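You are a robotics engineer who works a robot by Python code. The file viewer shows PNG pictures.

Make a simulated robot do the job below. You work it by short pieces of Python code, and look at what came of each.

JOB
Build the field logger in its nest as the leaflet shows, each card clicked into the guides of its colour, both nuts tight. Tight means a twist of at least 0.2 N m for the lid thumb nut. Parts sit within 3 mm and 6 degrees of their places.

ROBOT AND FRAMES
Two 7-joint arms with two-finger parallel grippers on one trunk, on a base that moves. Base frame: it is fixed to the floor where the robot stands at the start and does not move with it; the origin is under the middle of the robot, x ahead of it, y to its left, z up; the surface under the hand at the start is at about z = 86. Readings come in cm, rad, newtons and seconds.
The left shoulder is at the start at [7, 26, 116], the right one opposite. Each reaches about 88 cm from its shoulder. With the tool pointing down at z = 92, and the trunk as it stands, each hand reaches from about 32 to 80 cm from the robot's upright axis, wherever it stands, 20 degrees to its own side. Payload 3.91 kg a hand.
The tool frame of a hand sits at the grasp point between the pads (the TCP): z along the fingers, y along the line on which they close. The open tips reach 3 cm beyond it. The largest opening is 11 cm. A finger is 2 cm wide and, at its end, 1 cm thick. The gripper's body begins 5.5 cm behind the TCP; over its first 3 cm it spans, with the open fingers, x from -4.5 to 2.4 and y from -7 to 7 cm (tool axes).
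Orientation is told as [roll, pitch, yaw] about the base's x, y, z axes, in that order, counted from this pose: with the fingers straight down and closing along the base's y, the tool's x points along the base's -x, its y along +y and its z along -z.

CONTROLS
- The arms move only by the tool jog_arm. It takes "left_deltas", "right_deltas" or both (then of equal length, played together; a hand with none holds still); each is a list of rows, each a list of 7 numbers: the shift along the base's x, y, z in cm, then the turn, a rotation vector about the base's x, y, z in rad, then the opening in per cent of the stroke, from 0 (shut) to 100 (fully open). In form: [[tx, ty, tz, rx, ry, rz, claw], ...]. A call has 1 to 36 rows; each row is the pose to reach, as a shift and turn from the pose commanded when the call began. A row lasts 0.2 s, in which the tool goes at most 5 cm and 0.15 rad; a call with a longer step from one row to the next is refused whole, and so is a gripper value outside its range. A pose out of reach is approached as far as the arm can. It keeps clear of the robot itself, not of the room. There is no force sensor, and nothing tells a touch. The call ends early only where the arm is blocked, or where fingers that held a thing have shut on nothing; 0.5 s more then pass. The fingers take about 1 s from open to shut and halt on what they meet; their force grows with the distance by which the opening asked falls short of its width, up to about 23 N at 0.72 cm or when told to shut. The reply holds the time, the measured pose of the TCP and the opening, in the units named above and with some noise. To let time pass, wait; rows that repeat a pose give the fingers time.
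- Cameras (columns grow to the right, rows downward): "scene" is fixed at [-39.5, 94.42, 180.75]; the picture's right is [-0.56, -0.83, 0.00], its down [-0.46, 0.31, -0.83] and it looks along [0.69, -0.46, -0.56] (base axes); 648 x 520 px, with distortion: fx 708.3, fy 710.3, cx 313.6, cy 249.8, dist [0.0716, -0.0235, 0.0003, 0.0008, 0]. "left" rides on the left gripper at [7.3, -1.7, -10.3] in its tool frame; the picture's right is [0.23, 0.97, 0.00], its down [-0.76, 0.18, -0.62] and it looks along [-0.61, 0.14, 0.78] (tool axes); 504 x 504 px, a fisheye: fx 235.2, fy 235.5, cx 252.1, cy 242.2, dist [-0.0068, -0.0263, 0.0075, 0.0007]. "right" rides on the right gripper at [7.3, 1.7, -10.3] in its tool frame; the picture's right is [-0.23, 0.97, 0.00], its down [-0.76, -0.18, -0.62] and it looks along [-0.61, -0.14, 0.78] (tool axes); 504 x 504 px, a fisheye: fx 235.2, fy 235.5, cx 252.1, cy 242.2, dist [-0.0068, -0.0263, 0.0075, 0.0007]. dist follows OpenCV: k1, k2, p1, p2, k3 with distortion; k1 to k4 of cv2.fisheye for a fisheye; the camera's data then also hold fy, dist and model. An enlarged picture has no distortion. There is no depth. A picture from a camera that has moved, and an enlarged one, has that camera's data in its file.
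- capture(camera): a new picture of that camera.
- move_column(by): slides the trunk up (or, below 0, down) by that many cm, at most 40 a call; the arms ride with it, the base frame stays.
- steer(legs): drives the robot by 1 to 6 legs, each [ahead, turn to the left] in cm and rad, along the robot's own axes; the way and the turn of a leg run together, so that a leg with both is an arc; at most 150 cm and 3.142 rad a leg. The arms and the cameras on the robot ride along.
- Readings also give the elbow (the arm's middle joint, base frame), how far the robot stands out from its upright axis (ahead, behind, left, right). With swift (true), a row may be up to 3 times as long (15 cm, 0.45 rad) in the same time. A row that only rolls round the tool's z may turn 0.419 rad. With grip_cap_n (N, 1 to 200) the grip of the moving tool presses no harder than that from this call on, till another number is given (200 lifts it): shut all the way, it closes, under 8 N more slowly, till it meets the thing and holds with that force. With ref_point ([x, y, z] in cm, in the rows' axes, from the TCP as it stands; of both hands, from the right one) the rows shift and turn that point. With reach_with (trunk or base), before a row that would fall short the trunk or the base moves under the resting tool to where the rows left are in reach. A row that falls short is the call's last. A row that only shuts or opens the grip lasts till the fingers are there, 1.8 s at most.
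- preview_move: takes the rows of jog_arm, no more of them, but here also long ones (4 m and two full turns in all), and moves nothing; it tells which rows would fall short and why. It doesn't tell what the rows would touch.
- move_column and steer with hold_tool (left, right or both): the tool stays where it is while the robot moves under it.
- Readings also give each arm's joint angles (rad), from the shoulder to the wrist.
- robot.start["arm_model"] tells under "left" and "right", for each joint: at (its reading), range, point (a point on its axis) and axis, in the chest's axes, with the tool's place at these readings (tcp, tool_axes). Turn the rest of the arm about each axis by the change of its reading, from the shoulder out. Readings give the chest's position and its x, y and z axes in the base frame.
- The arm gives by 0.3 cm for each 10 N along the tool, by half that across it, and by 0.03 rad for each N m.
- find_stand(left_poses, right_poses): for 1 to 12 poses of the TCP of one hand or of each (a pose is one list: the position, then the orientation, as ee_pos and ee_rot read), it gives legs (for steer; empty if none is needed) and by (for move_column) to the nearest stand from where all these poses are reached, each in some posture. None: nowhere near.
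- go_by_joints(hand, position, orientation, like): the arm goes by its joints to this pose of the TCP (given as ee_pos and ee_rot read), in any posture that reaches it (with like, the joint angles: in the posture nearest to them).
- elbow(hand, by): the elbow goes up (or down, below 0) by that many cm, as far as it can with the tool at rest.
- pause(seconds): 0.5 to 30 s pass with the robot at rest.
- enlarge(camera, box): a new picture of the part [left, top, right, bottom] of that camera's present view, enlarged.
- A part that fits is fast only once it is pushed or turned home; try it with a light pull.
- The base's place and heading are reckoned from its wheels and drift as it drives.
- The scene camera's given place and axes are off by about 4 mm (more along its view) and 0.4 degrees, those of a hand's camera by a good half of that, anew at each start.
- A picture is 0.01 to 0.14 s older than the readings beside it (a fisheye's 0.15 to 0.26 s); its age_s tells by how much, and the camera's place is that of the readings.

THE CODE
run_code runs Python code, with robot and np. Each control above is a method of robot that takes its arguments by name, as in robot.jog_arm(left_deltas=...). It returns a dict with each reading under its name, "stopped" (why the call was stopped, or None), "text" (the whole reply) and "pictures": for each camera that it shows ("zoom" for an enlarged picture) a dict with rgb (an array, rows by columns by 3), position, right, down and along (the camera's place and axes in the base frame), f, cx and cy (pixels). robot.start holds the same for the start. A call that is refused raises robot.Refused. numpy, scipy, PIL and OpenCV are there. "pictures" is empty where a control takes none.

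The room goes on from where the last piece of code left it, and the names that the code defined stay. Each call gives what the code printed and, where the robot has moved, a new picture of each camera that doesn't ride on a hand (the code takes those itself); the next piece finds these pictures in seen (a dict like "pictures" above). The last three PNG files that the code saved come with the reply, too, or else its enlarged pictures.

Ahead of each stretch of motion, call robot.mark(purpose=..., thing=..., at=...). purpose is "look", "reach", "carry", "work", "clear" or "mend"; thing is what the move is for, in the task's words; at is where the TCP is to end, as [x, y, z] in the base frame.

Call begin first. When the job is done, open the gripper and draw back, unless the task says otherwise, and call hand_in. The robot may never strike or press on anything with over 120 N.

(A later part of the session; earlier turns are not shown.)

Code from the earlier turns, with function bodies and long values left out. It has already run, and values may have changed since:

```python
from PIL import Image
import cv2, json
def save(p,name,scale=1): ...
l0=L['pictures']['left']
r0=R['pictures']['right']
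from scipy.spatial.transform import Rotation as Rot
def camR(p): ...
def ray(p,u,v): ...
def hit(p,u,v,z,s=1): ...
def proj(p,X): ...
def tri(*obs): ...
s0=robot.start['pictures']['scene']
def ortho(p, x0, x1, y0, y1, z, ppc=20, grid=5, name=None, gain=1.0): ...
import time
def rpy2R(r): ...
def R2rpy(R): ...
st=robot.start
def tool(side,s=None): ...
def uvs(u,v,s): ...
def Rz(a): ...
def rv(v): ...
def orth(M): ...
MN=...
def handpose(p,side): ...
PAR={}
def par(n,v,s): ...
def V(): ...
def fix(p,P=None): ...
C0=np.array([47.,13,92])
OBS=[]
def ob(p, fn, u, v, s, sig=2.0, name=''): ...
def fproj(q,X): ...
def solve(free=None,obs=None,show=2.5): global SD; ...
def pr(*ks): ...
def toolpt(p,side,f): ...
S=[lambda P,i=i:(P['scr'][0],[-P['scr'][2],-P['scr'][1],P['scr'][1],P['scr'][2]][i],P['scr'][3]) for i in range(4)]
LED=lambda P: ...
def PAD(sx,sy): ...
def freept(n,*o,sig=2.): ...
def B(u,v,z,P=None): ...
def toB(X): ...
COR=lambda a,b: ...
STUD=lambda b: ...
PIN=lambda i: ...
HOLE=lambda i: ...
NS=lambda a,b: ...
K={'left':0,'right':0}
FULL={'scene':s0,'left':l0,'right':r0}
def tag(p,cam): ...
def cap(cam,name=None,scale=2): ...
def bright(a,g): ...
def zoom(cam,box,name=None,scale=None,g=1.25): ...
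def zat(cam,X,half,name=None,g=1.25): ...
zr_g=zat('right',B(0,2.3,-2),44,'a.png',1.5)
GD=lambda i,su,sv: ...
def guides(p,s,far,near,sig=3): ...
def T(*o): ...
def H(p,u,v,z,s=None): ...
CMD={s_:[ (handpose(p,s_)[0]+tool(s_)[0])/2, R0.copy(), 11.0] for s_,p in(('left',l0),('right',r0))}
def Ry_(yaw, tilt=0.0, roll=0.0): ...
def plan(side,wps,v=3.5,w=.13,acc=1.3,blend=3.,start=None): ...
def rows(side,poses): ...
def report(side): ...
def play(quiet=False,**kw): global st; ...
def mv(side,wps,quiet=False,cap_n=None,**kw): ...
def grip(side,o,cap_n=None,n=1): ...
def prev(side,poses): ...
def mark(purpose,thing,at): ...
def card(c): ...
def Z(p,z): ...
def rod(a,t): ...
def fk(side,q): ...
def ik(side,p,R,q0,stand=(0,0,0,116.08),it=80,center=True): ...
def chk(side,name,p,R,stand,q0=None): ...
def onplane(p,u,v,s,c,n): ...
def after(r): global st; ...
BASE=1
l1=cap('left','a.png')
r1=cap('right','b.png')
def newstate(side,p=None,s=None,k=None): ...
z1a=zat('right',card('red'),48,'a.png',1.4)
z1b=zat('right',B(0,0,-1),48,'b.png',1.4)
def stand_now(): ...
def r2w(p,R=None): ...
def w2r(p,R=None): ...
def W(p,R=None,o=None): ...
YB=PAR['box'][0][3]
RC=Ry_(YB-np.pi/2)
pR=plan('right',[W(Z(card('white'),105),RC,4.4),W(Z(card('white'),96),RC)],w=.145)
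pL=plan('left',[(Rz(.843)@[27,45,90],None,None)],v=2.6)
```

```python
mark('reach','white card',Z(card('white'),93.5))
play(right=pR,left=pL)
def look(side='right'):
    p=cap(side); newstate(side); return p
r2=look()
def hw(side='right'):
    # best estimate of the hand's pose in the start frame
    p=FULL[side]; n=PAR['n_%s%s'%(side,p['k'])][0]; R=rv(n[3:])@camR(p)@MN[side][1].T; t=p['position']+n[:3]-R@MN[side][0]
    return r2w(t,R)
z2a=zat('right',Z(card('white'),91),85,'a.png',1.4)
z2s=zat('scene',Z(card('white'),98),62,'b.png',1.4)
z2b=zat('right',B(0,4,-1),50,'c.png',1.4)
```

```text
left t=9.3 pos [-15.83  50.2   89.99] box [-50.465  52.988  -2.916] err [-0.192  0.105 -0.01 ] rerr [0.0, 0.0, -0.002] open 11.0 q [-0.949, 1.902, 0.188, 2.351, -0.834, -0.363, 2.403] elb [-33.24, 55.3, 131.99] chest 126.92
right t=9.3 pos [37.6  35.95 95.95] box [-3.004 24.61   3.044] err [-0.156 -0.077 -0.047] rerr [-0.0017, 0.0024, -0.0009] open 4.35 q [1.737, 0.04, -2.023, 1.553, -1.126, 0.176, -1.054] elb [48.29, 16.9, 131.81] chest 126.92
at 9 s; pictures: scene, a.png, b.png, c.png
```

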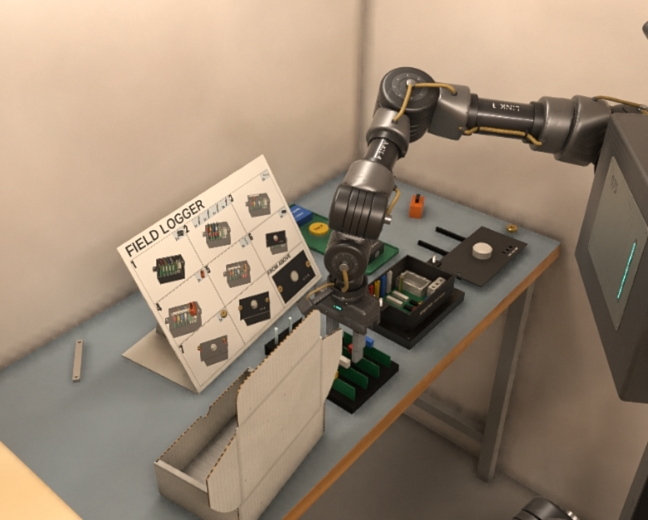

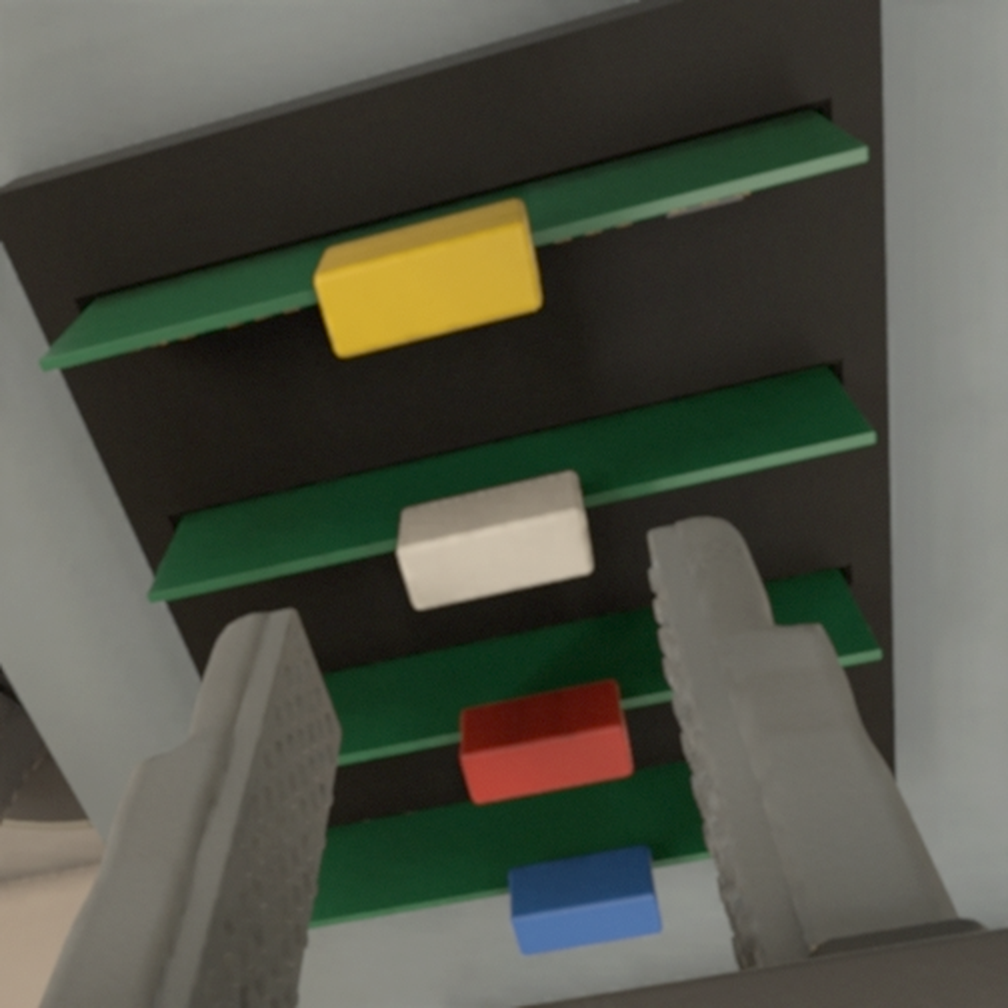

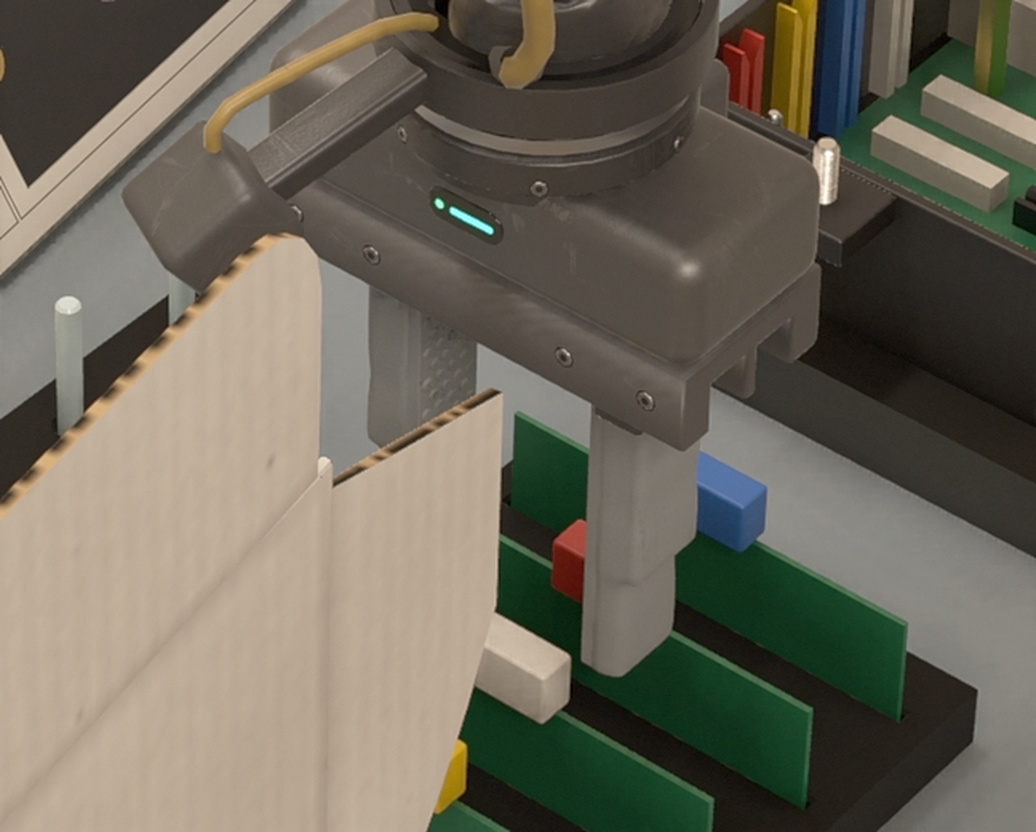

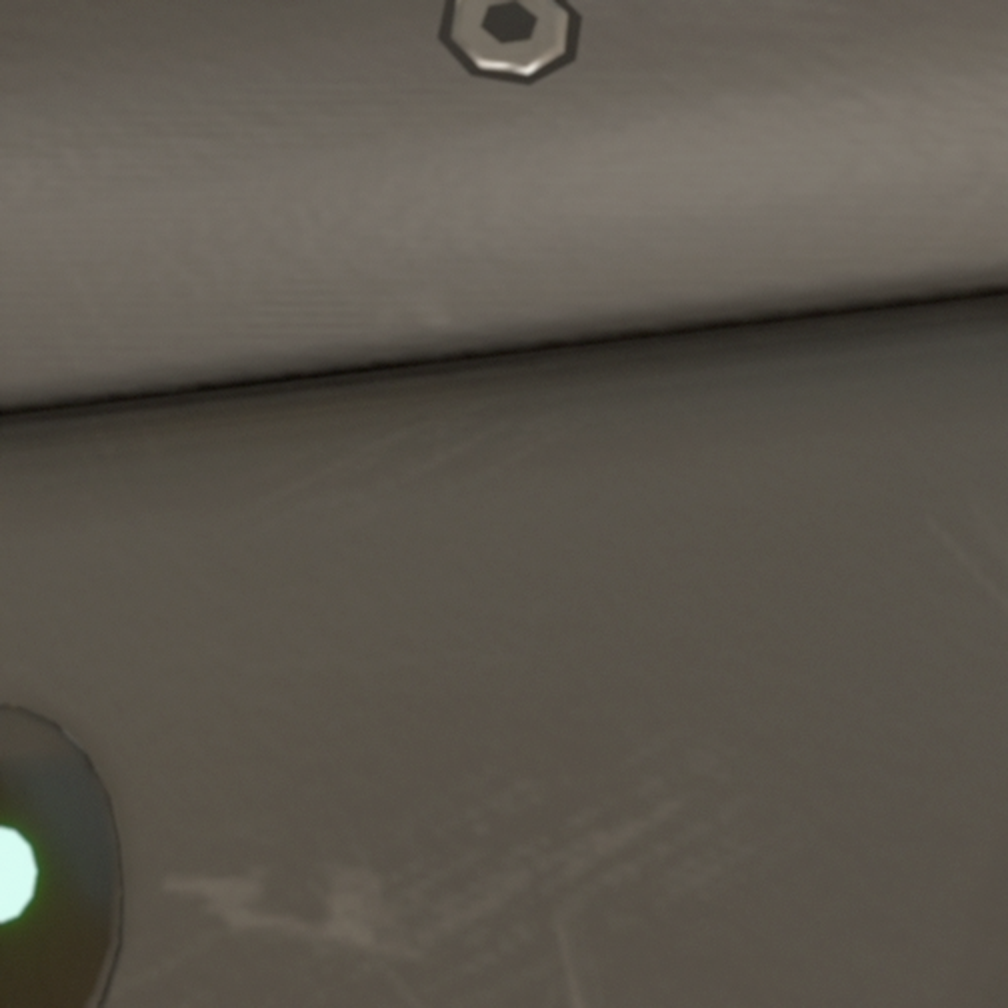

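```python
def handW(p,P=None):
    P=P or V(); side=p['cam']; R=p.get('_R')
    if R is None: R=p['_R']=camR(p)
    n=P['n_%s%s'%(side,p['k'])]; R=rv(n[3:])@R@MN[side][1].T; t=p['position']+n[:3]-R@MN[side][0]
    if p.get('b',0):
        d=P['base%d'%p['b']]; Rb=rv(d[3:]); t=Rb@(t-C0)+C0+d[:3]; R=Rb@R
    return t,R
def tpt(p,f):
    def g(P):
        t,R=handW(p,P); return t+R@np.array(f(P))
    return g
for i,o in enumerate(OBS):
    fn=o[1]
    if fn.__qualname__.startswith('toolpt'):
        cl=dict(zip(fn.__code__.co_freevars,[c.cell_contents for c in fn.__closure__]))
        OBS[i]=(o[0],tpt(cl['p'],cl['f']))+o[2:]
for n,uv in dict(yellowN=(41,366),yellowF=(868,154),whiteN=(149,599),whiteF=(875,438),redF=(881,655)).items(): ob(z2a,n,*uv,2)
for f,uv in [(S[0],(645,400)),(S[1],(563,356)),(S[2],(372,254)),(LED,(439.5,203.5))]: ob(z2s,tpt(r2,f),*uv,1.6,2,'tool')
for n,uv in dict(blueN=(906,622),blueF=(516,412),redN=(811,708),whiteN=(712,799),p3=(68,304)).items(): ob(z2s,n,*uv,1.6)
ob(z2s,STUD(1),826,144,1.6)
par('op2',[2.2],.1)
for uv,sg in [((296,608),(1,-1)),((343,738),(-1,-1)),((645,531),(1,1))]: ob(z2a,tpt(r2,lambda P,sg=sg:(P['pad'][0]*sg[0],P['op2'][0]*sg[1],P['pad'][2])),*uv,2,3,'pad')
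t=time.time();solve();pr('base1','box','gd','right_t','right_r','pad','op2','scene_t','scene_r','n_right%d'%K['right']);print(time.time()-t)
t_,R_=handW(r2);print('hand',toB(t_),t_[2],R2rpy(R_), 'cmd',toB(r2w(CMD['right'][0])[0]))
for c in ('blue','red','white','yellow'):
    a,b=PAR[c+'N'][0],PAR[c+'F'][0];print(c,(a+b)/2,toB(a),toB(b),np.linalg.norm(a-b))
```

```text
rms 3.7682756724011917
  big scene None cNL [2.394 2.578]
  big scene None p3 [-57.655  41.577]
base1 [-0.1068, 0.4492, 0.0411, -0.0004, -0.0003, 0.0094] +- [0.0857, 0.0805, 0.0469, 0.0009, 0.001, 0.0015]
box [47.3004, 13.1333, 92.7897, 0.2796] +- [0.0594, 0.0568, 0.1489, 0.0015]
gd [5.0445, 5.6015, 2.1997, 0.3984, -0.3636] +- [0.0143, 0.0233, 0.0101, 0.0101, 0.0378]
right_t [-0.029, -0.0567, 0.1435] +- [0.0193, 0.0773, 0.1084]
right_r [0.001, 0.0004, 0.0032] +- [0.0014, 0.0012, 0.0012]
pad [0.9675, 5.5542, 2.9249] +- [0.01, 0.023, 0.1226]
op2 [2.2185] +- [0.0238]
scene_t [0.0658, 0.1317, 1.2713] +- [0.159, 0.18, 0.2685]
scene_r [-0.0035, -0.0036, -0.0048] +- [0.0013, 0.0012, 0.0011]
n_right3 [0.0804, -0.075, 0.1231, -0.0007, -0.0009, 0.0015] +- [0.0587, 0.0572, 0.0571, 0.0007, 0.0007, 0.0007]
3.6372339725494385
hand [-3.222 25.     3.217] 96.00649851378657 [-0.003 -0.002 -1.294] cmd [-3.068 25.077  3.236]
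blue [39.446 29.64  90.285] [-8.465 18.019 -2.49 ] [ 2.475 18.047 -2.519] 10.940044355786398
red [38.431 33.095 90.273] [-8.467 21.615 -2.476] [ 2.434 21.654 -2.556] 10.901680082817883
white [37.432 36.552 90.27 ] [-8.464 25.224 -2.5  ] [ 2.417 25.242 -2.539] 10.880677354688528
yellow [36.453 39.991 90.248] [-8.458 28.81  -2.532] [ 2.428 28.805 -2.551] 10.886368944015944
at 9 s; pictures: none, as the robot has not moved
```

```python
OBS[:]=[o for o in OBS if not(o[0] is z2s and o[4]=='p3') and o[4]!='cNL']
ob(z2s,'p2',68,304,1.6)
solve();pr('base1','box','gd','right_t','right_r','pad')
t_,R_=handW(r2);print('hand',toB(t_),t_[2],R2rpy(R_), 'cmd',toB(r2w(CMD['right'][0])[0]))
for c in ('blue','red','white','yellow'):
    a,b=PAR[c+'N'][0],PAR[c+'F'][0];print(c,(a+b)/2,toB(a),toB(b),np.linalg.norm(a-b))
def resync(side,t,R):
    p,Rr=w2r(t,R); print('resync',p-CMD[side][0],np.round(Rot.from_matrix(Rr@CMD[side][1].T).as_rotvec(),4).tolist()); CMD[side][0]=p; CMD[side][1]=Rr
def report(side):
    t,R=tool(side); c=CMD[side]
    print('%s t=%.1f pos'%(side,st['clock']),t,'box',toB(r2w(t)[0]),'err',t-c[0],'rerr',np.round(Rot.from_matrix(R@c[1].T).as_rotvec(),4).tolist(),'open',st[side+'_opening'],'q',st[side+'_joint angles'],'elb',st[side+'_elbow'],'chest',st['chest position'][2])
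YB=PAR['box'][0][3]; RC=Ry_(YB-np.pi/2)
resync('right',t_,R_)
g=card('white')+[0,0,PAR['pad'][0][2]+.15]
if np.linalg.norm((g-t_)[:2])<.5:
    mark('reach','white card',g)
    p=plan('right',[W(g,RC)],v=1.5,acc=.7); p.append((p[-1][0],p[-1][1],0))
    play(right=p)
    r3=look(); z3a=zat('right',Z(card('white'),90.5),95,'a.png',1.4); z3s=zat('scene',Z(card('white'),96),62,'b.png',1.4)
```

```text
rms 0.509680520323328
base1 [-0.1057, 0.4492, 0.0407, -0.0004, -0.0002, 0.0093] +- [0.0854, 0.0809, 0.0469, 0.0009, 0.001, 0.0015]
box [47.2988, 13.1244, 92.7626, 0.2795] +- [0.0593, 0.057, 0.1513, 0.0015]
gd [5.0425, 5.6037, 2.1991, 0.3983, -0.3371] +- [0.0143, 0.0237, 0.0101, 0.0101, 0.0425]
right_t [-0.0277, -0.054, 0.1492] +- [0.0193, 0.0773, 0.1084]
right_r [0.0012, 0.0003, 0.0032] +- [0.0015, 0.0012, 0.0012]
pad [0.9671, 5.5526, 2.9256] +- [0.01, 0.023, 0.1226]
hand [-3.216 25.007  3.247] 96.00957129646851 [-0.003 -0.002 -1.294] cmd [-3.06  25.085  3.265]
blue [39.446 29.636 90.286] [-8.461 18.024 -2.462] [ 2.477 18.05  -2.492] 10.938228281905
red [38.433 33.092 90.271] [-8.464 21.619 -2.448] [ 2.438 21.658 -2.536] 10.902157634810992
white [37.434 36.548 90.267] [-8.46  25.228 -2.472] [ 2.421 25.246 -2.52 ] 10.881563159321535
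yellow [36.456 39.988 90.243] [-8.454 28.815 -2.506] [ 2.434 28.81  -2.533] 10.887806177368125
resync [-0.129 -0.117 -0.018] [-0.002, 0.0028, -0.0019]
right t=11.2 pos [37.74 36.31 93.37] box [-3.    25.36   0.638] err [-0.014  0.124  0.058] rerr [0.0033, -0.0023, -0.0005] open 2.51 q [1.689, 0.026, -2.047, 1.517, -1.101, 0.14, -1.073] elb [48.05, 17.05, 130.09] chest 126.92
at 11 s; pictures: scene, a.png, b.png
```

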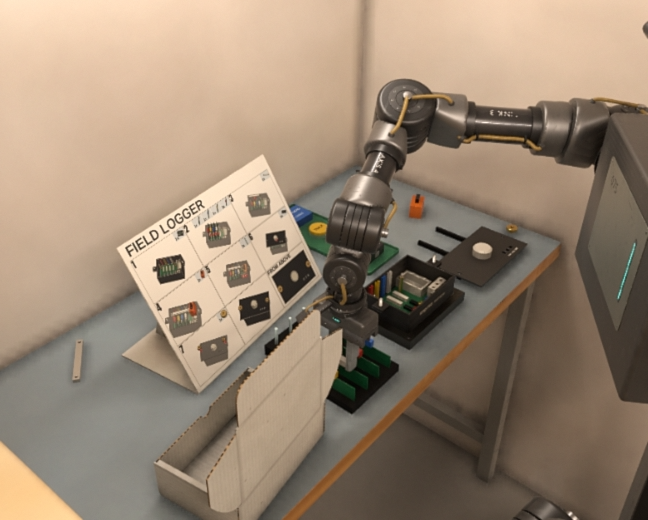

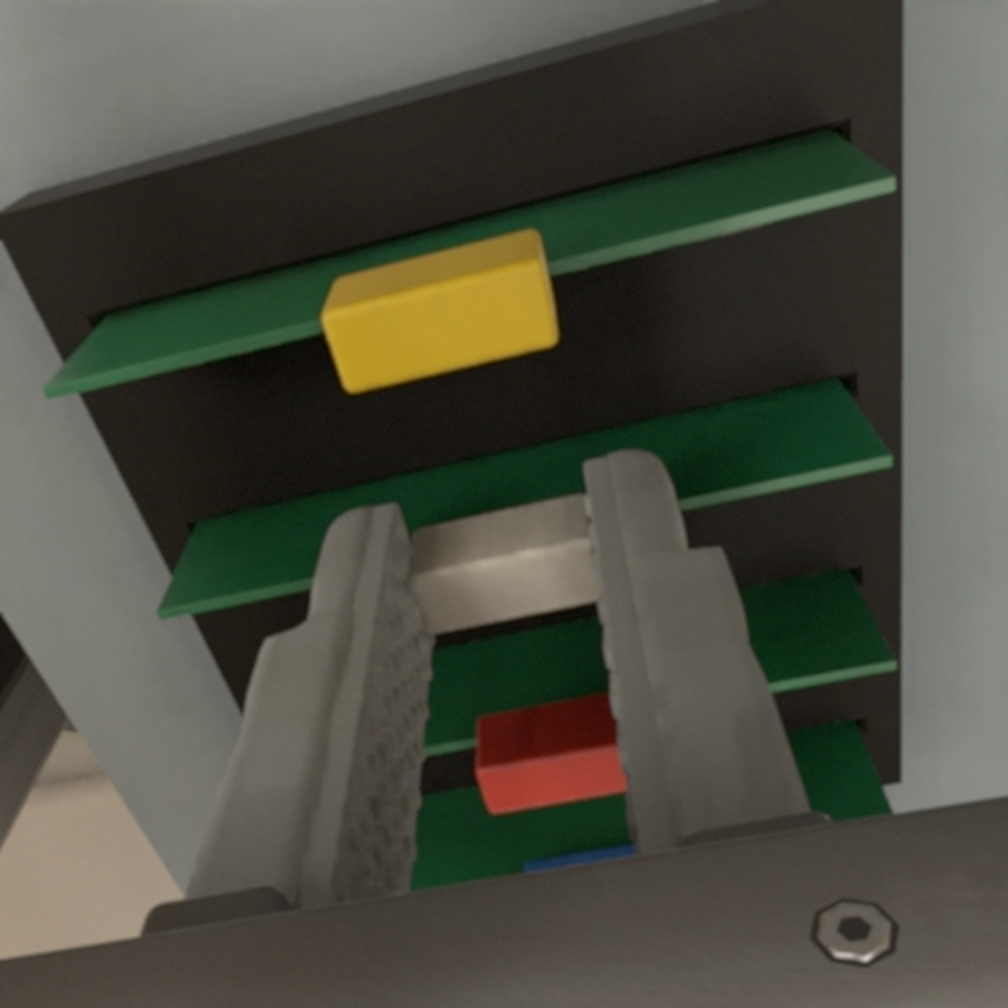

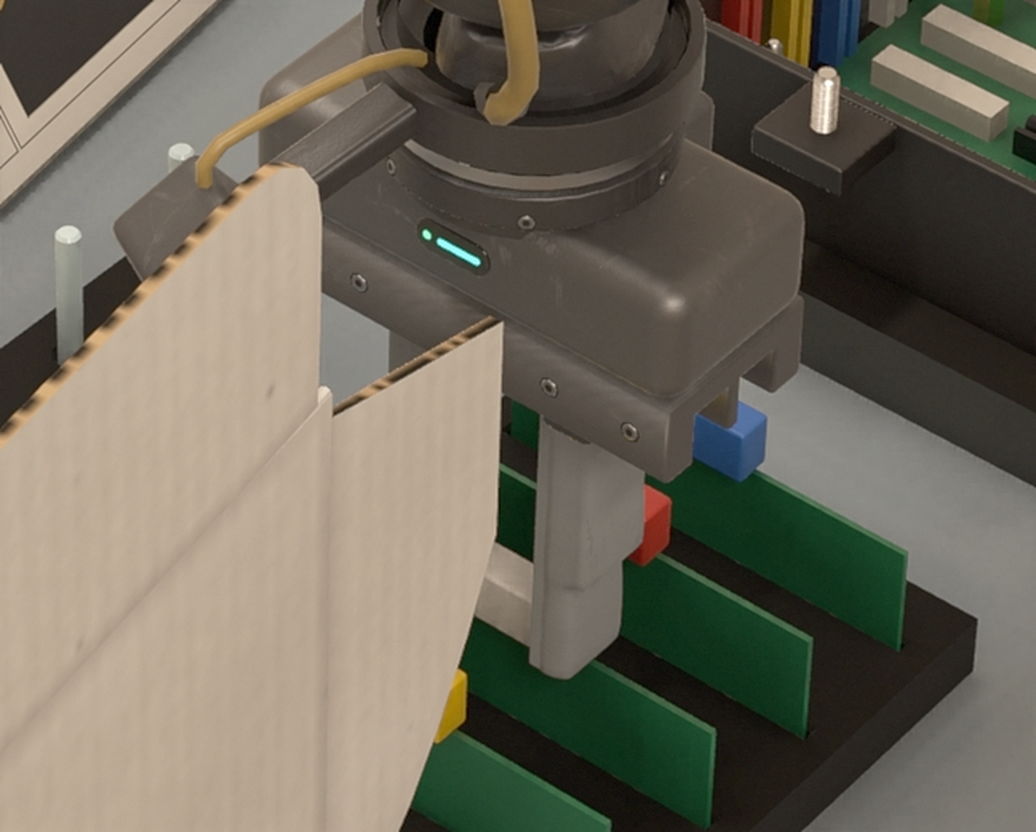

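```python
for n,uv in dict(yellowN=(46,392),yellowF=(896,184),redF=(896,666)).items(): ob(z3a,n,*uv,2)
for f,uv in [(S[0],(629,432)),(S[1],(548,387)),(S[2],(359,283)),(LED,(426.5,234))]: ob(z3s,tpt(r3,f),*uv,1.6,2,'tool')
ob(z3a,tpt(r3,S[2]),855,930,2,4,'S2')
def slot(c,z): return Z(B(0,PAR['gd'][0][1]-PAR['gd'][0][2]*['red','yellow','blue','white'].index(c),0),z)
mark('carry','white card',slot('white',94.2))
mv('right',[W(Z(g,102.8)),W(slot('white',102.8)),W(slot('white',100.6))],blend=[2.5,1.1],v=3.2,acc=1.1)
r4=look(); z4a=zat('right',slot('white',95.5),95,'a.png',1.5); z4s=zat('scene',slot('white',96.5),54,'b.png',1.5)
```

```text
right t=14.6 pos [ 47.81  11.63 100.81] box [ 0.115 -1.109  8.089] err [ 0.141 -0.081  0.251] rerr [0.0028, -0.0004, -0.0005] open 2.51 q [1.904, 0.738, -2.054, 2.306, -1.218, 0.012, -1.058] elb [60.75, -6.64, 135.57] chest 127.03
at 15 s; pictures: scene, a.png, b.png
```

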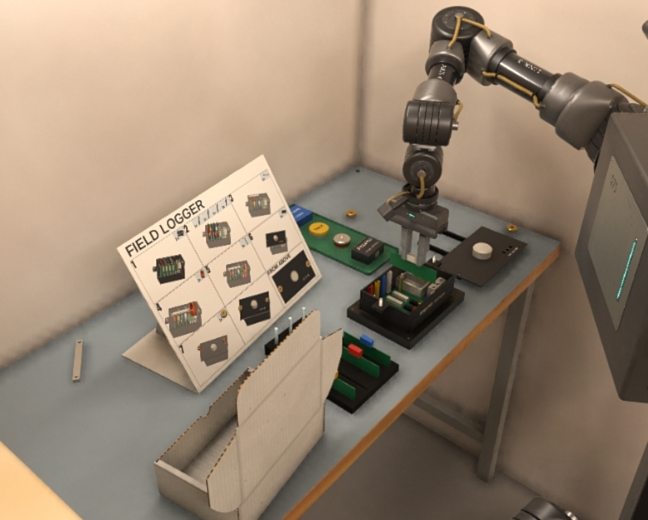

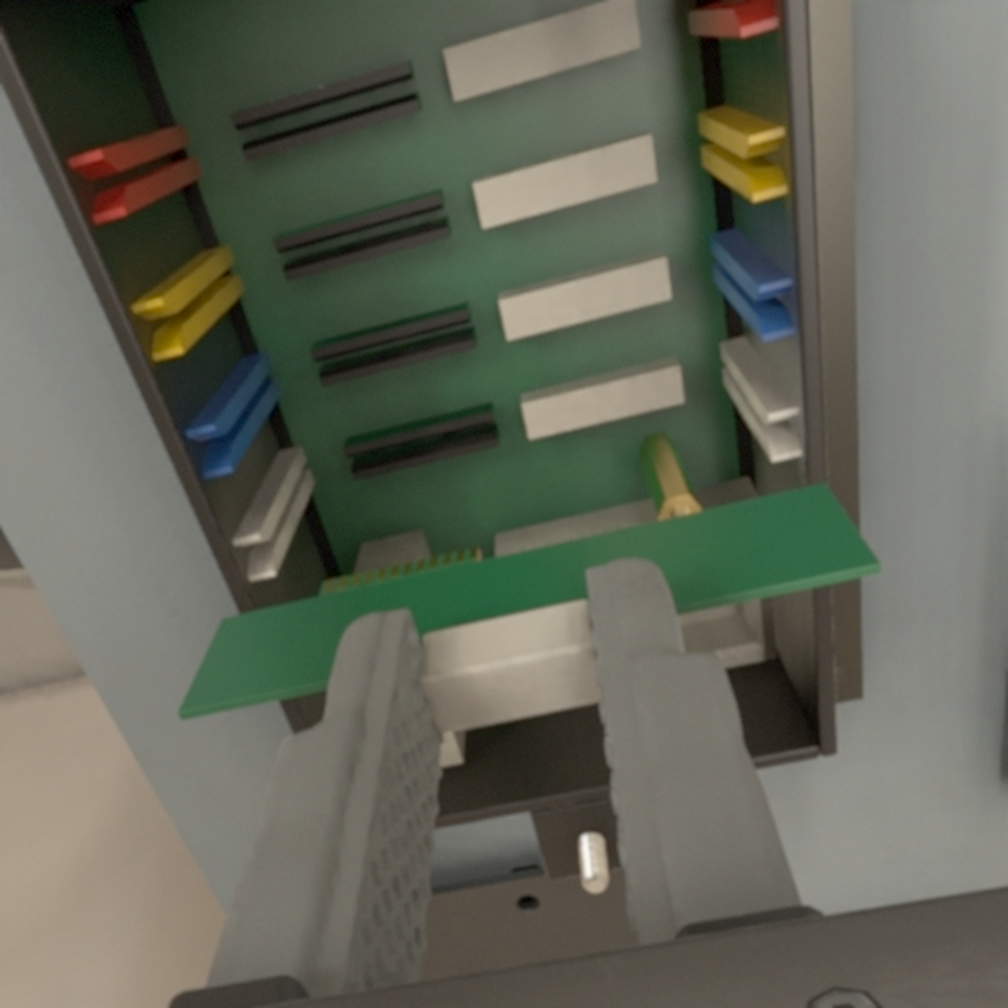

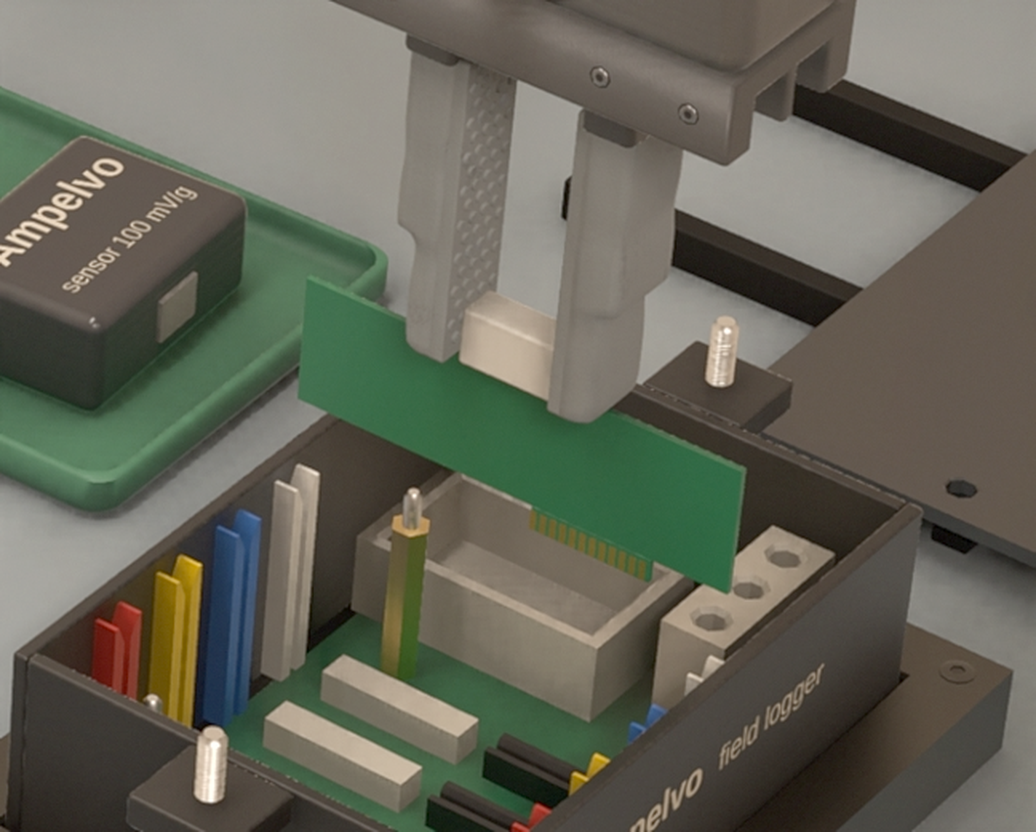

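```python
par('key',[.38,3.9,.42,-4.85],1.)
KEY=lambda i,f,sv:(lambda P:B(P['key'][f],P['gd'][1]-i*P['gd'][2]+sv*P['key'][2],P['key'][3],P))
def keys(p,s,d,sig=2):
    for i,L in d.items():
        for (f,sv),uv in zip([(0,1),(0,-1),(1,1),(1,-1)],L):
            if uv: ob(p,KEY(i,f,sv),*uv,s,sig,'key%d%d%d'%(i,f,sv))
keys(z4a,2,{0:[(444,49),(454,102),None,(641,46)],1:[(472,182),(481,230),(653,135),(658,184)],2:[(498,298),(506,342),(668,256),(672,300)],3:[(522,401),(528,440),(682,363),(685,402)]})
keys(z4s,1.6,{3:[(461,741),(478,722),(322,674),(342,655)],2:[(401,790),(421,770),(264,720),(285,701)]})
keys(zr_g,2,{0:[(567,493),(525,516),(608,672),(566,692)],1:[(454,556),(415,579),(501,729),(463,748)],2:[(346,617),(309,638),(398,782),(362,801)],3:[(243,675),(208,696),(300,834),(267,852)]})
guides(z4a,2,[None,None,(755,143),(755,200),(757,293),(765,340),(769,417),(773,462)],[(100,160),(124,214),(160,305),(181,354),(209,431),(228,472),(257,541),(274,575)],4)
ob(z4a,STUD(-1),595,880,2);ob(z4s,STUD(-1),726,322,1.6);ob(z4s,STUD(1),213,733,1.6);ob(z4s,NS(-1,-1),956,670,1.6);ob(z4a,COR(1,-1),836,754,2,3)
for f,uv in [(S[0],(688,113)),(S[1],(599,76))]: ob(z4s,tpt(r4,f),*uv,1.6,2,'tool')
solve();pr('base1','box','gd','key','right_t','right_r','pad','half')
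t_,R_=handW(r4);print('hand',toB(t_),t_[2],R2rpy(R_), 'cmd',toB(r2w(CMD['right'][0])[0]))
for n,a,b in [('botN',(221,619),(727,592)),('botF',(827,485),(299,400)),('topN',(180,713),(741,471)),('topF',(879,564),(307,277)),('tongN',(324,581),(649,580)),('tongF',(481,548),(529,528))]:
    X,e=T((z4a,*a,2),(z4s,*b,1.6));print(n,toB(X),'tool',R_.T@(X-t_),e)
zb=PAR['box'][0][2]
print('walls',[toB(H(z4a,*uv,zb))[0].round(3) for uv in[(785,50),(806,470),(18,50),(250,590)]])
```

```text
rms 0.5834060703839112
  big right 5  [0.833 4.752]
base1 [-0.1515, 0.4202, 0.0528, -0.0011, -0.0007, 0.0092] +- [0.0679, 0.0657, 0.0459, 0.001, 0.001, 0.0013]
box [47.3117, 13.1399, 92.7294, 0.2798] +- [0.0573, 0.0559, 0.1458, 0.0014]
gd [5.0457, 5.5876, 2.1952, 0.398, -0.3412] +- [0.0125, 0.019, 0.0066, 0.0088, 0.0417]
key [0.3911, 4.0313, 0.4097, -4.9027] +- [0.0136, 0.0169, 0.0068, 0.045]
right_t [-0.0402, -0.0665, 0.1382] +- [0.0173, 0.0769, 0.107]
right_r [0.0002, 0.0011, 0.0032] +- [0.0012, 0.0011, 0.0011]
pad [0.9678, 5.5542, 2.9234] +- [0.0099, 0.0219, 0.1223]
half [5.8694, 8.4212] +- [0.0277, 0.0304]
hand [-0.009 -1.049  8.112] 100.8410576990413 [ 0.002  0.001 -1.293] cmd [-0.071 -1.013  7.884]
botN [-5.496 -1.06   1.781] tool [-0.029 -5.501  6.318] [0.043, 0.043]
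botF [ 5.597 -1.289  1.441] tool [-0.234  5.592  6.682] [0.008, 0.008]
topN [-5.467 -1.09   4.89 ] tool [-0.056 -5.465  3.21 ] [0.054, 0.054]
topF [ 5.529 -1.172  4.786] tool [-0.115  5.531  3.338] [0.032, 0.032]
tongN [-3.596 -1.083  1.135] tool [-0.049 -3.602  6.969] [0.014, 0.014]
tongF [-0.563 -1.163  1.012] tool [-0.122 -0.569  7.098] [0.043, 0.043]
walls [np.float64(5.571), np.float64(5.557), np.float64(-5.404), np.float64(-5.467)]
at 15 s; pictures: none, as the robot has not moved
```

```python
def overlay(p,segs=(),pts=(),name='a.png',g=1.5,col=(255,0,255),s=None):
    s=s or (1.6 if p['cam']=='scene' else 2); q=fix(p)
    im=Image.fromarray(bright(p['rgb'],g)); im=np.array(im.resize((int(im.width*s),int(im.height*s)),Image.LANCZOS))
    f=lambda X:tuple(int(round(((a+.5)*s-.5)*16)) for a in proj(q,X)[0])
    for L in segs:
        for a,b in zip(L[:-1],L[1:]): cv2.line(im,f(a),f(b),col,1,cv2.LINE_AA,4)
    for X in pts: cv2.circle(im,f(X),40,col,1,cv2.LINE_AA,4)
    Image.fromarray(im).save(name); return im
z4n=zat('right',B(-5,1,0),42); z4f=zat('right',B(5,1,0),42)
P=V(); hu=P['half'][0]
sg=[[B(s*u,-8,0),B(s*u,8,0)] for s in(1,-1) for u in(hu,5.56)]
pts=[GD(i,su,sv)(P) for i in range(4) for su in(1,-1) for sv in(1,-1)]+[KEY(i,f,sv)(P) for i in range(4) for f in(0,1) for sv in(1,-1)]+[STUD(1)(P),STUD(-1)(P)]
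overlay(z4n,sg,pts,'a.png');overlay(z4f,sg,pts,'b.png');overlay(z4s,sg,pts,'c.png');
```

```text
at 15 s; pictures: a.png, b.png, c.png
```

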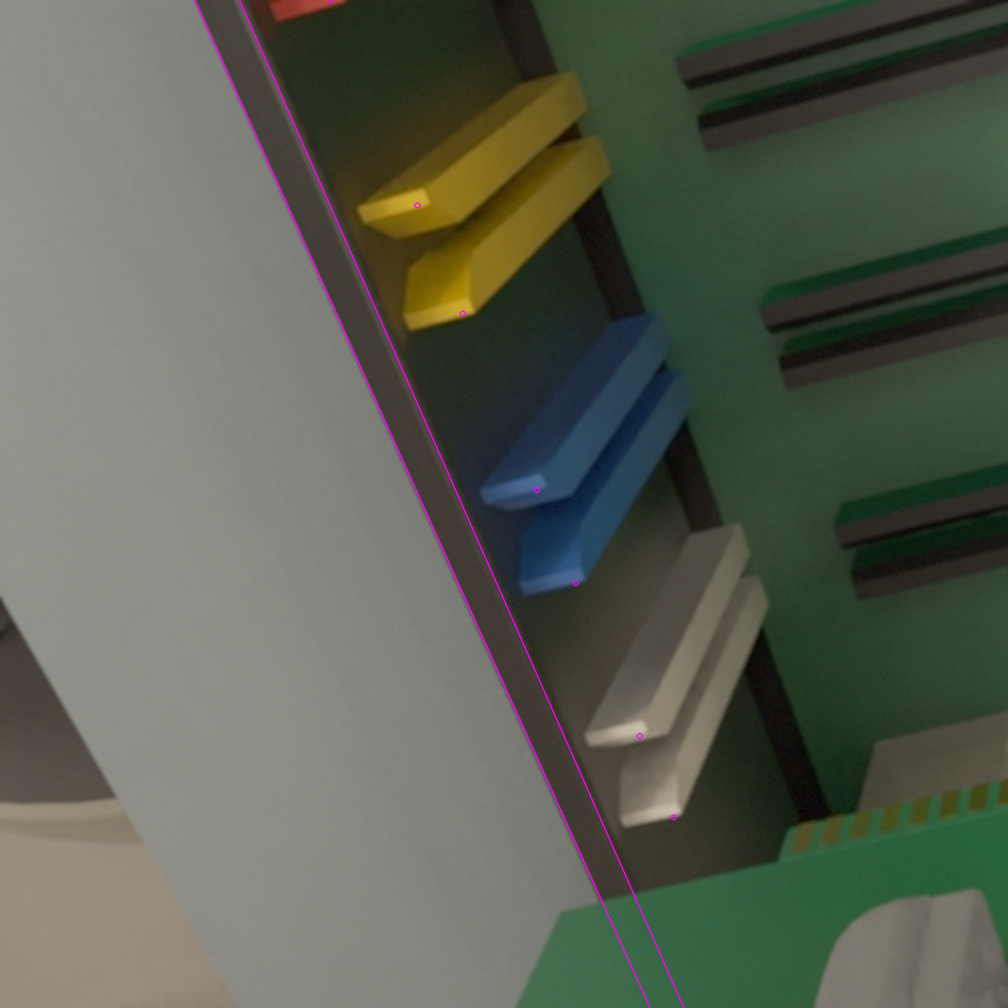

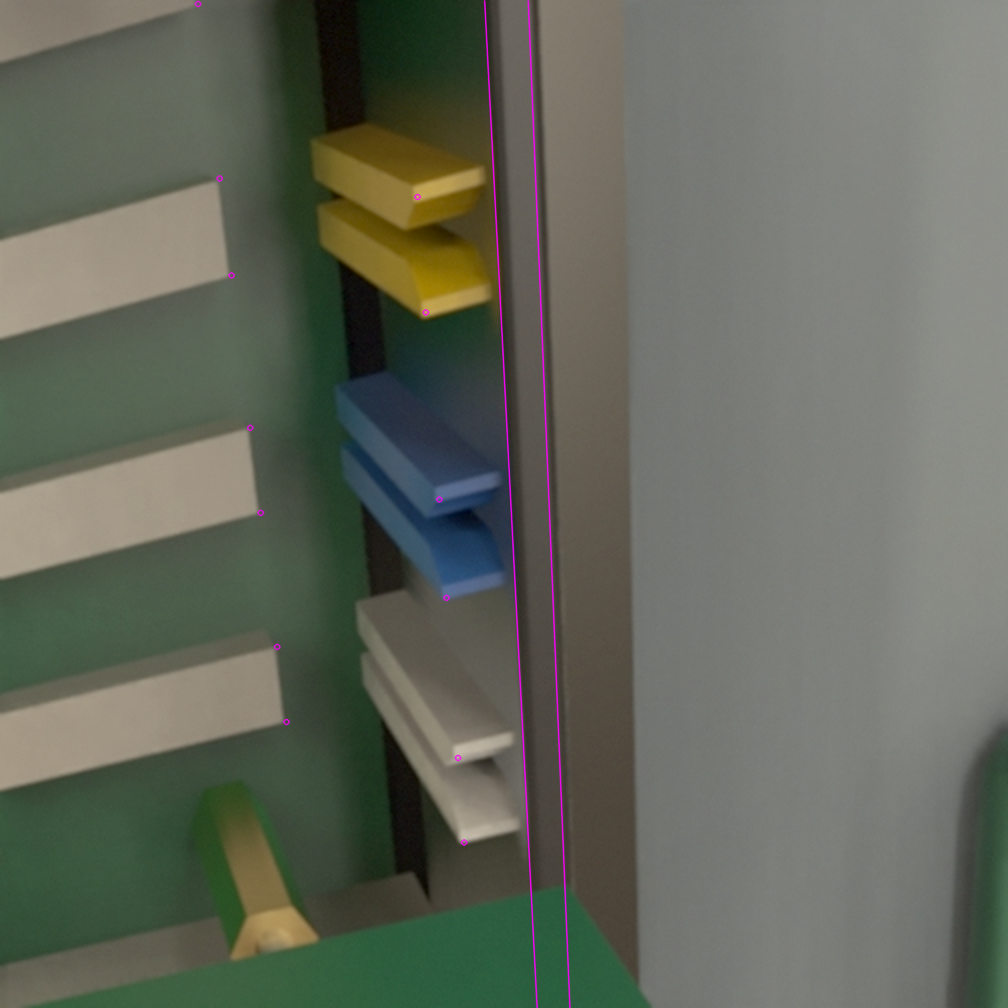

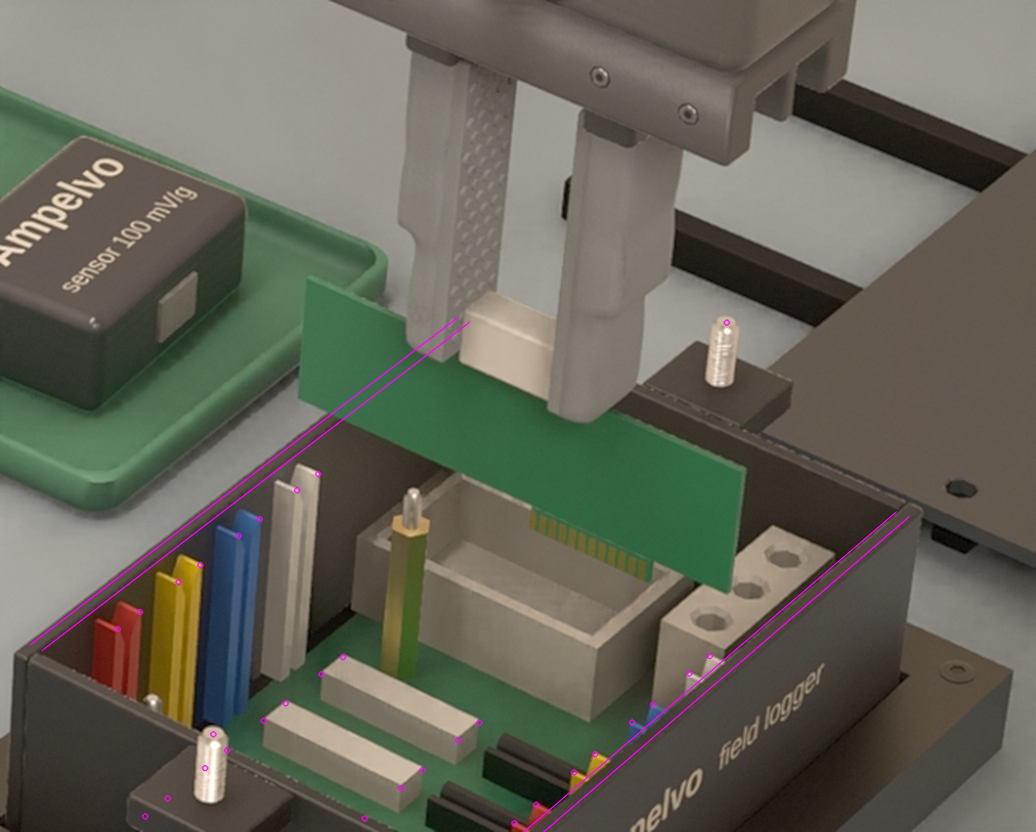

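```python
OBS[:]=[o for o in OBS if not(o[0] is z4a and o[4]=='' and abs(o[2][0]-297.25)<1)]
par('cdim',[5.45,3.2,.085,-3.6,-.55,.65],np.array([.015,.5,.01,.3,.3,.3]))
def HELD(p,n,f):
    return tpt(p,lambda P:P[n][:3]+rv(P[n][3:])@np.array(f(P)))
CP=dict(botN=lambda P:(P['cdim'][2],-P['cdim'][0],P['cdim'][1]),botF=lambda P:(P['cdim'][2],P['cdim'][0],P['cdim'][1]),topN=lambda P:(P['cdim'][2],-P['cdim'][0],0),topF=lambda P:(P['cdim'][2],P['cdim'][0],0),tongN=lambda P:(P['cdim'][2],P['cdim'][3],P['cdim'][1]+P['cdim'][5]),tongF=lambda P:(P['cdim'][2],P['cdim'][4],P['cdim'][1]+P['cdim'][5]))
def held(n,p,pic,s,d,sig=2,PT=None):
    for k,uv in d.items(): ob(pic,HELD(p,n,(PT or CP)[k]),*uv,s,sig,k)
par('hw',[0,0,3.1,0,0,0],np.array([.15,.03,.15,.01,.03,.01]))
held('hw',r4,z4a,2,dict(botN=(221,619),botF=(827,485),topN=(180,712),topF=(878,563),tongN=(324,581),tongF=(481,548)))
held('hw',r4,z4n,2,dict(botN=(562,910),tongN=(789,826)),3);held('hw',r4,z4f,2,dict(botF=(567,886)),3)
held('hw',r4,z4s,1.6,dict(botN=(727,592),botF=(299,400),topN=(741,471),topF=(306,278),tongN=(649,580),tongF=(529,528)))
solve();pr('base1','box','gd','cdim','hw')
def cardrep(n,p):
    P=V();d=P['cdim']
    for k,x in dict(botN=(0,-d[0],d[1]),botF=(0,d[0],d[1]),topN=(0,-d[0],0),topF=(0,d[0],0)).items(): print(k,toB(HELD(p,n,lambda P:x)(P)))
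    t_,R_=handW(p);print('hand',toB(t_),t_[2],R2rpy(R_), 'cmd',toB(r2w(CMD['right'][0])[0]))
cardrep('hw',r4);print(toB(slot('white',90)))
```

```text
rms 0.560360550996806
base1 [-0.139, 0.4041, 0.0462, -0.0009, -0.0002, 0.0092] +- [0.0674, 0.0634, 0.0442, 0.0009, 0.0009, 0.0013]
box [47.3071, 13.1429, 92.81, 0.2798] +- [0.0567, 0.053, 0.1209, 0.0013]
gd [5.0354, 5.5829, 2.1902, 0.3971, -0.3393] +- [0.0117, 0.0182, 0.0063, 0.0089, 0.0419]
cdim [5.4628, 3.1203, 0.0845, -3.5874, -0.569, 0.6364] +- [0.0128, 0.046, 0.01, 0.0243, 0.0317, 0.0409]
hw [-0.1236, 0.0124, 3.1488, 0.006, -0.0033, 0.0008] +- [0.0401, 0.0183, 0.1024, 0.0043, 0.0093, 0.0031]
botN [-5.457 -1.169  1.738]
botF [ 5.468 -1.201  1.689]
topN [-5.443 -1.164  4.858]
topF [ 5.482 -1.195  4.809]
hand [ 0.002 -1.061  7.983] 100.79261794752476 [ 0.002  0.002 -1.293] cmd [-0.057 -1.039  7.796]
[ 0.    -0.988 -2.81 ]
at 15 s; pictures: none, as the robot has not moved
```

```python
def dB(du=0,dv=0,dz=0,side='right',base=None):
    d=PAR['base%d'%BASE][0]
    return (CMD[side][0] if base is None else base)+rv(d[3:]).T@Rz(PAR['box'][0][3])@np.array([du,dv,dz],float)
mv('right',[(dB(0,.19,-.9),),(dB(0,.19,-2.25),)],v=.8,acc=.5,blend=.4)
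r5=look(); z5a=zat('right',slot('white',94),95,'a.png',1.5); z5s=zat('scene',slot('white',95),54,'b.png',1.5)
```

```text
right t=16.0 pos [47.66 11.83 98.44] box [-0.033 -0.924  5.677] err [ 0.043 -0.066  0.131] rerr [0.0009, -0.0009, -0.0005] open 2.51 q [1.84, 0.726, -2.066, 2.272, -1.201, -0.045, -1.08] elb [61.18, -5.76, 133.63] chest 127.04
at 16 s; pictures: scene, a.png, b.png
```

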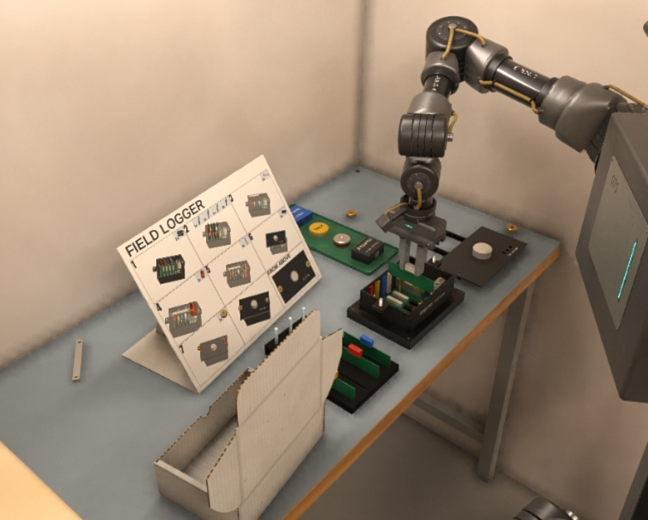

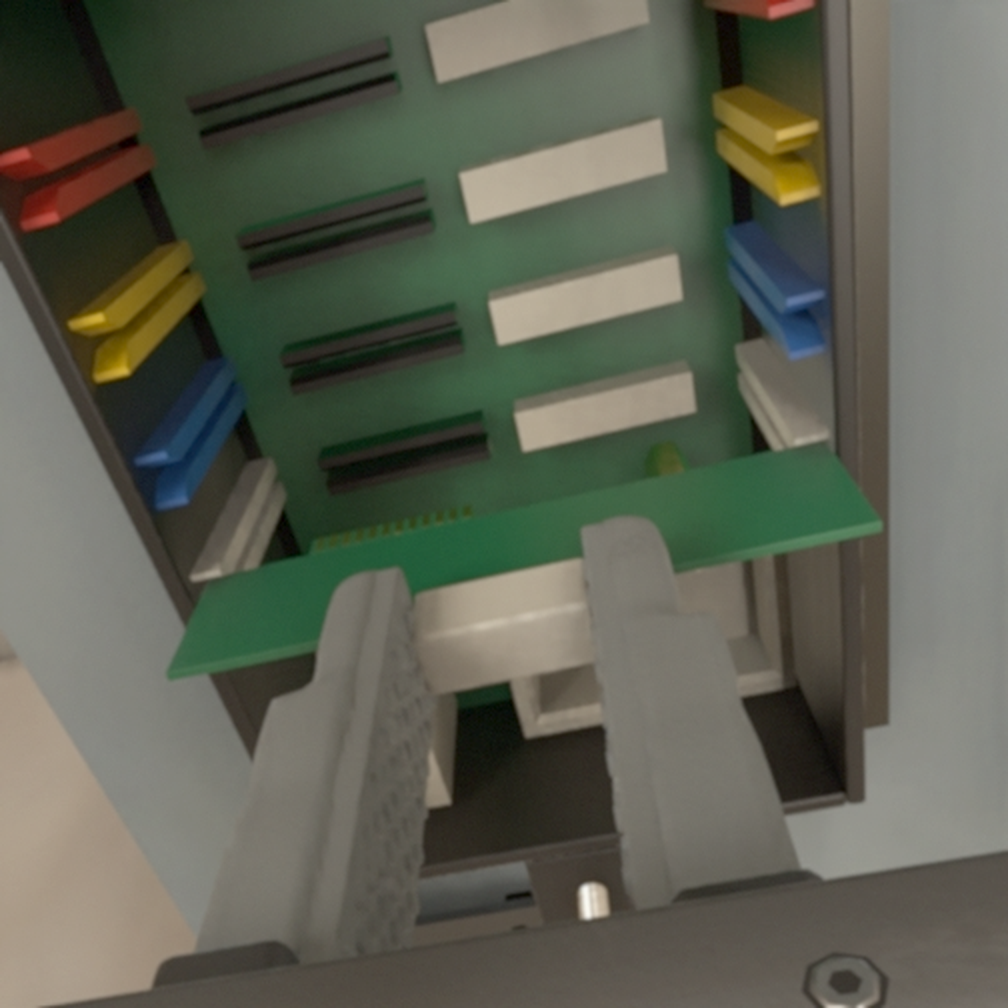

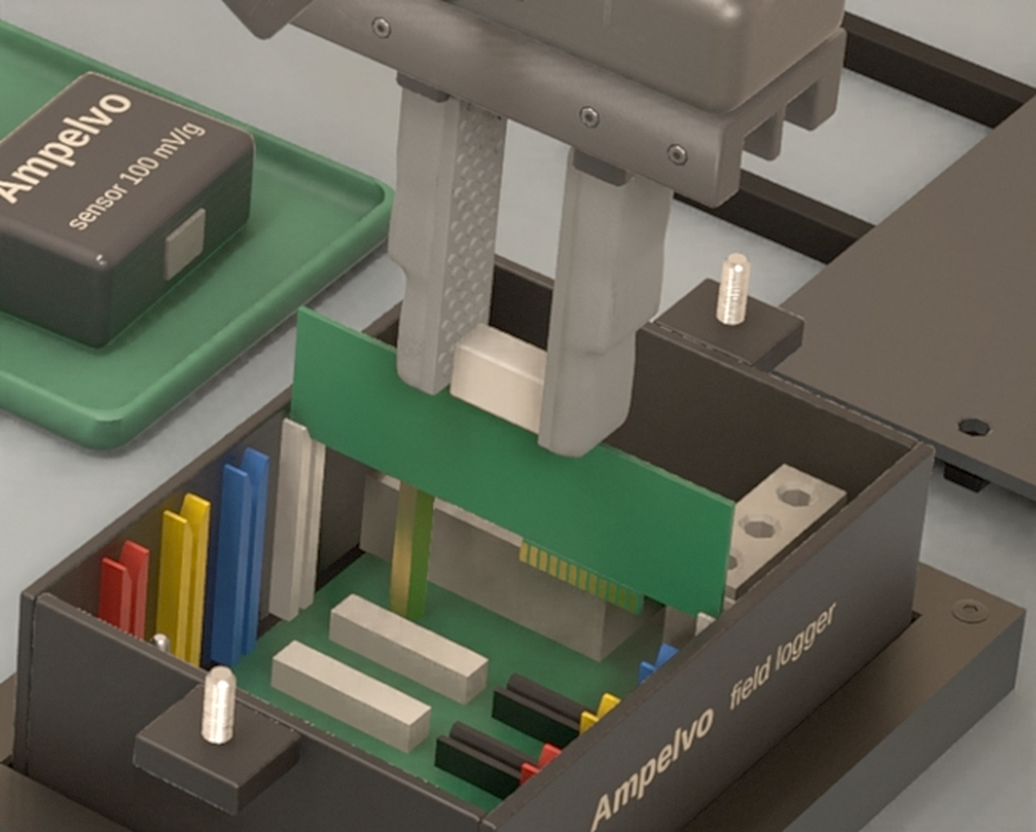

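```python
mark('work','white card',slot('white',94.1))
mv('right',[(dB(0,0,-4.55),)],v=.9,acc=.35)
r6=look(); z6a=zat('right',slot('white',91),105,'a.png',1.5); z6s=zat('scene',slot('white',95),54,'b.png',1.5)
```

```text
right t=17.8 pos [47.73 11.91 94.38] box [ 0.056 -0.869  1.617] err [0.114 0.01  0.621] rerr [-0.0005, -0.0034, -0.0005] open 2.51 q [1.742, 0.703, -2.11, 2.215, -1.15, -0.147, -1.124] elb [61.06, -4.5, 130.52] chest 127.13
at 18 s; pictures: scene, a.png, b.png
```

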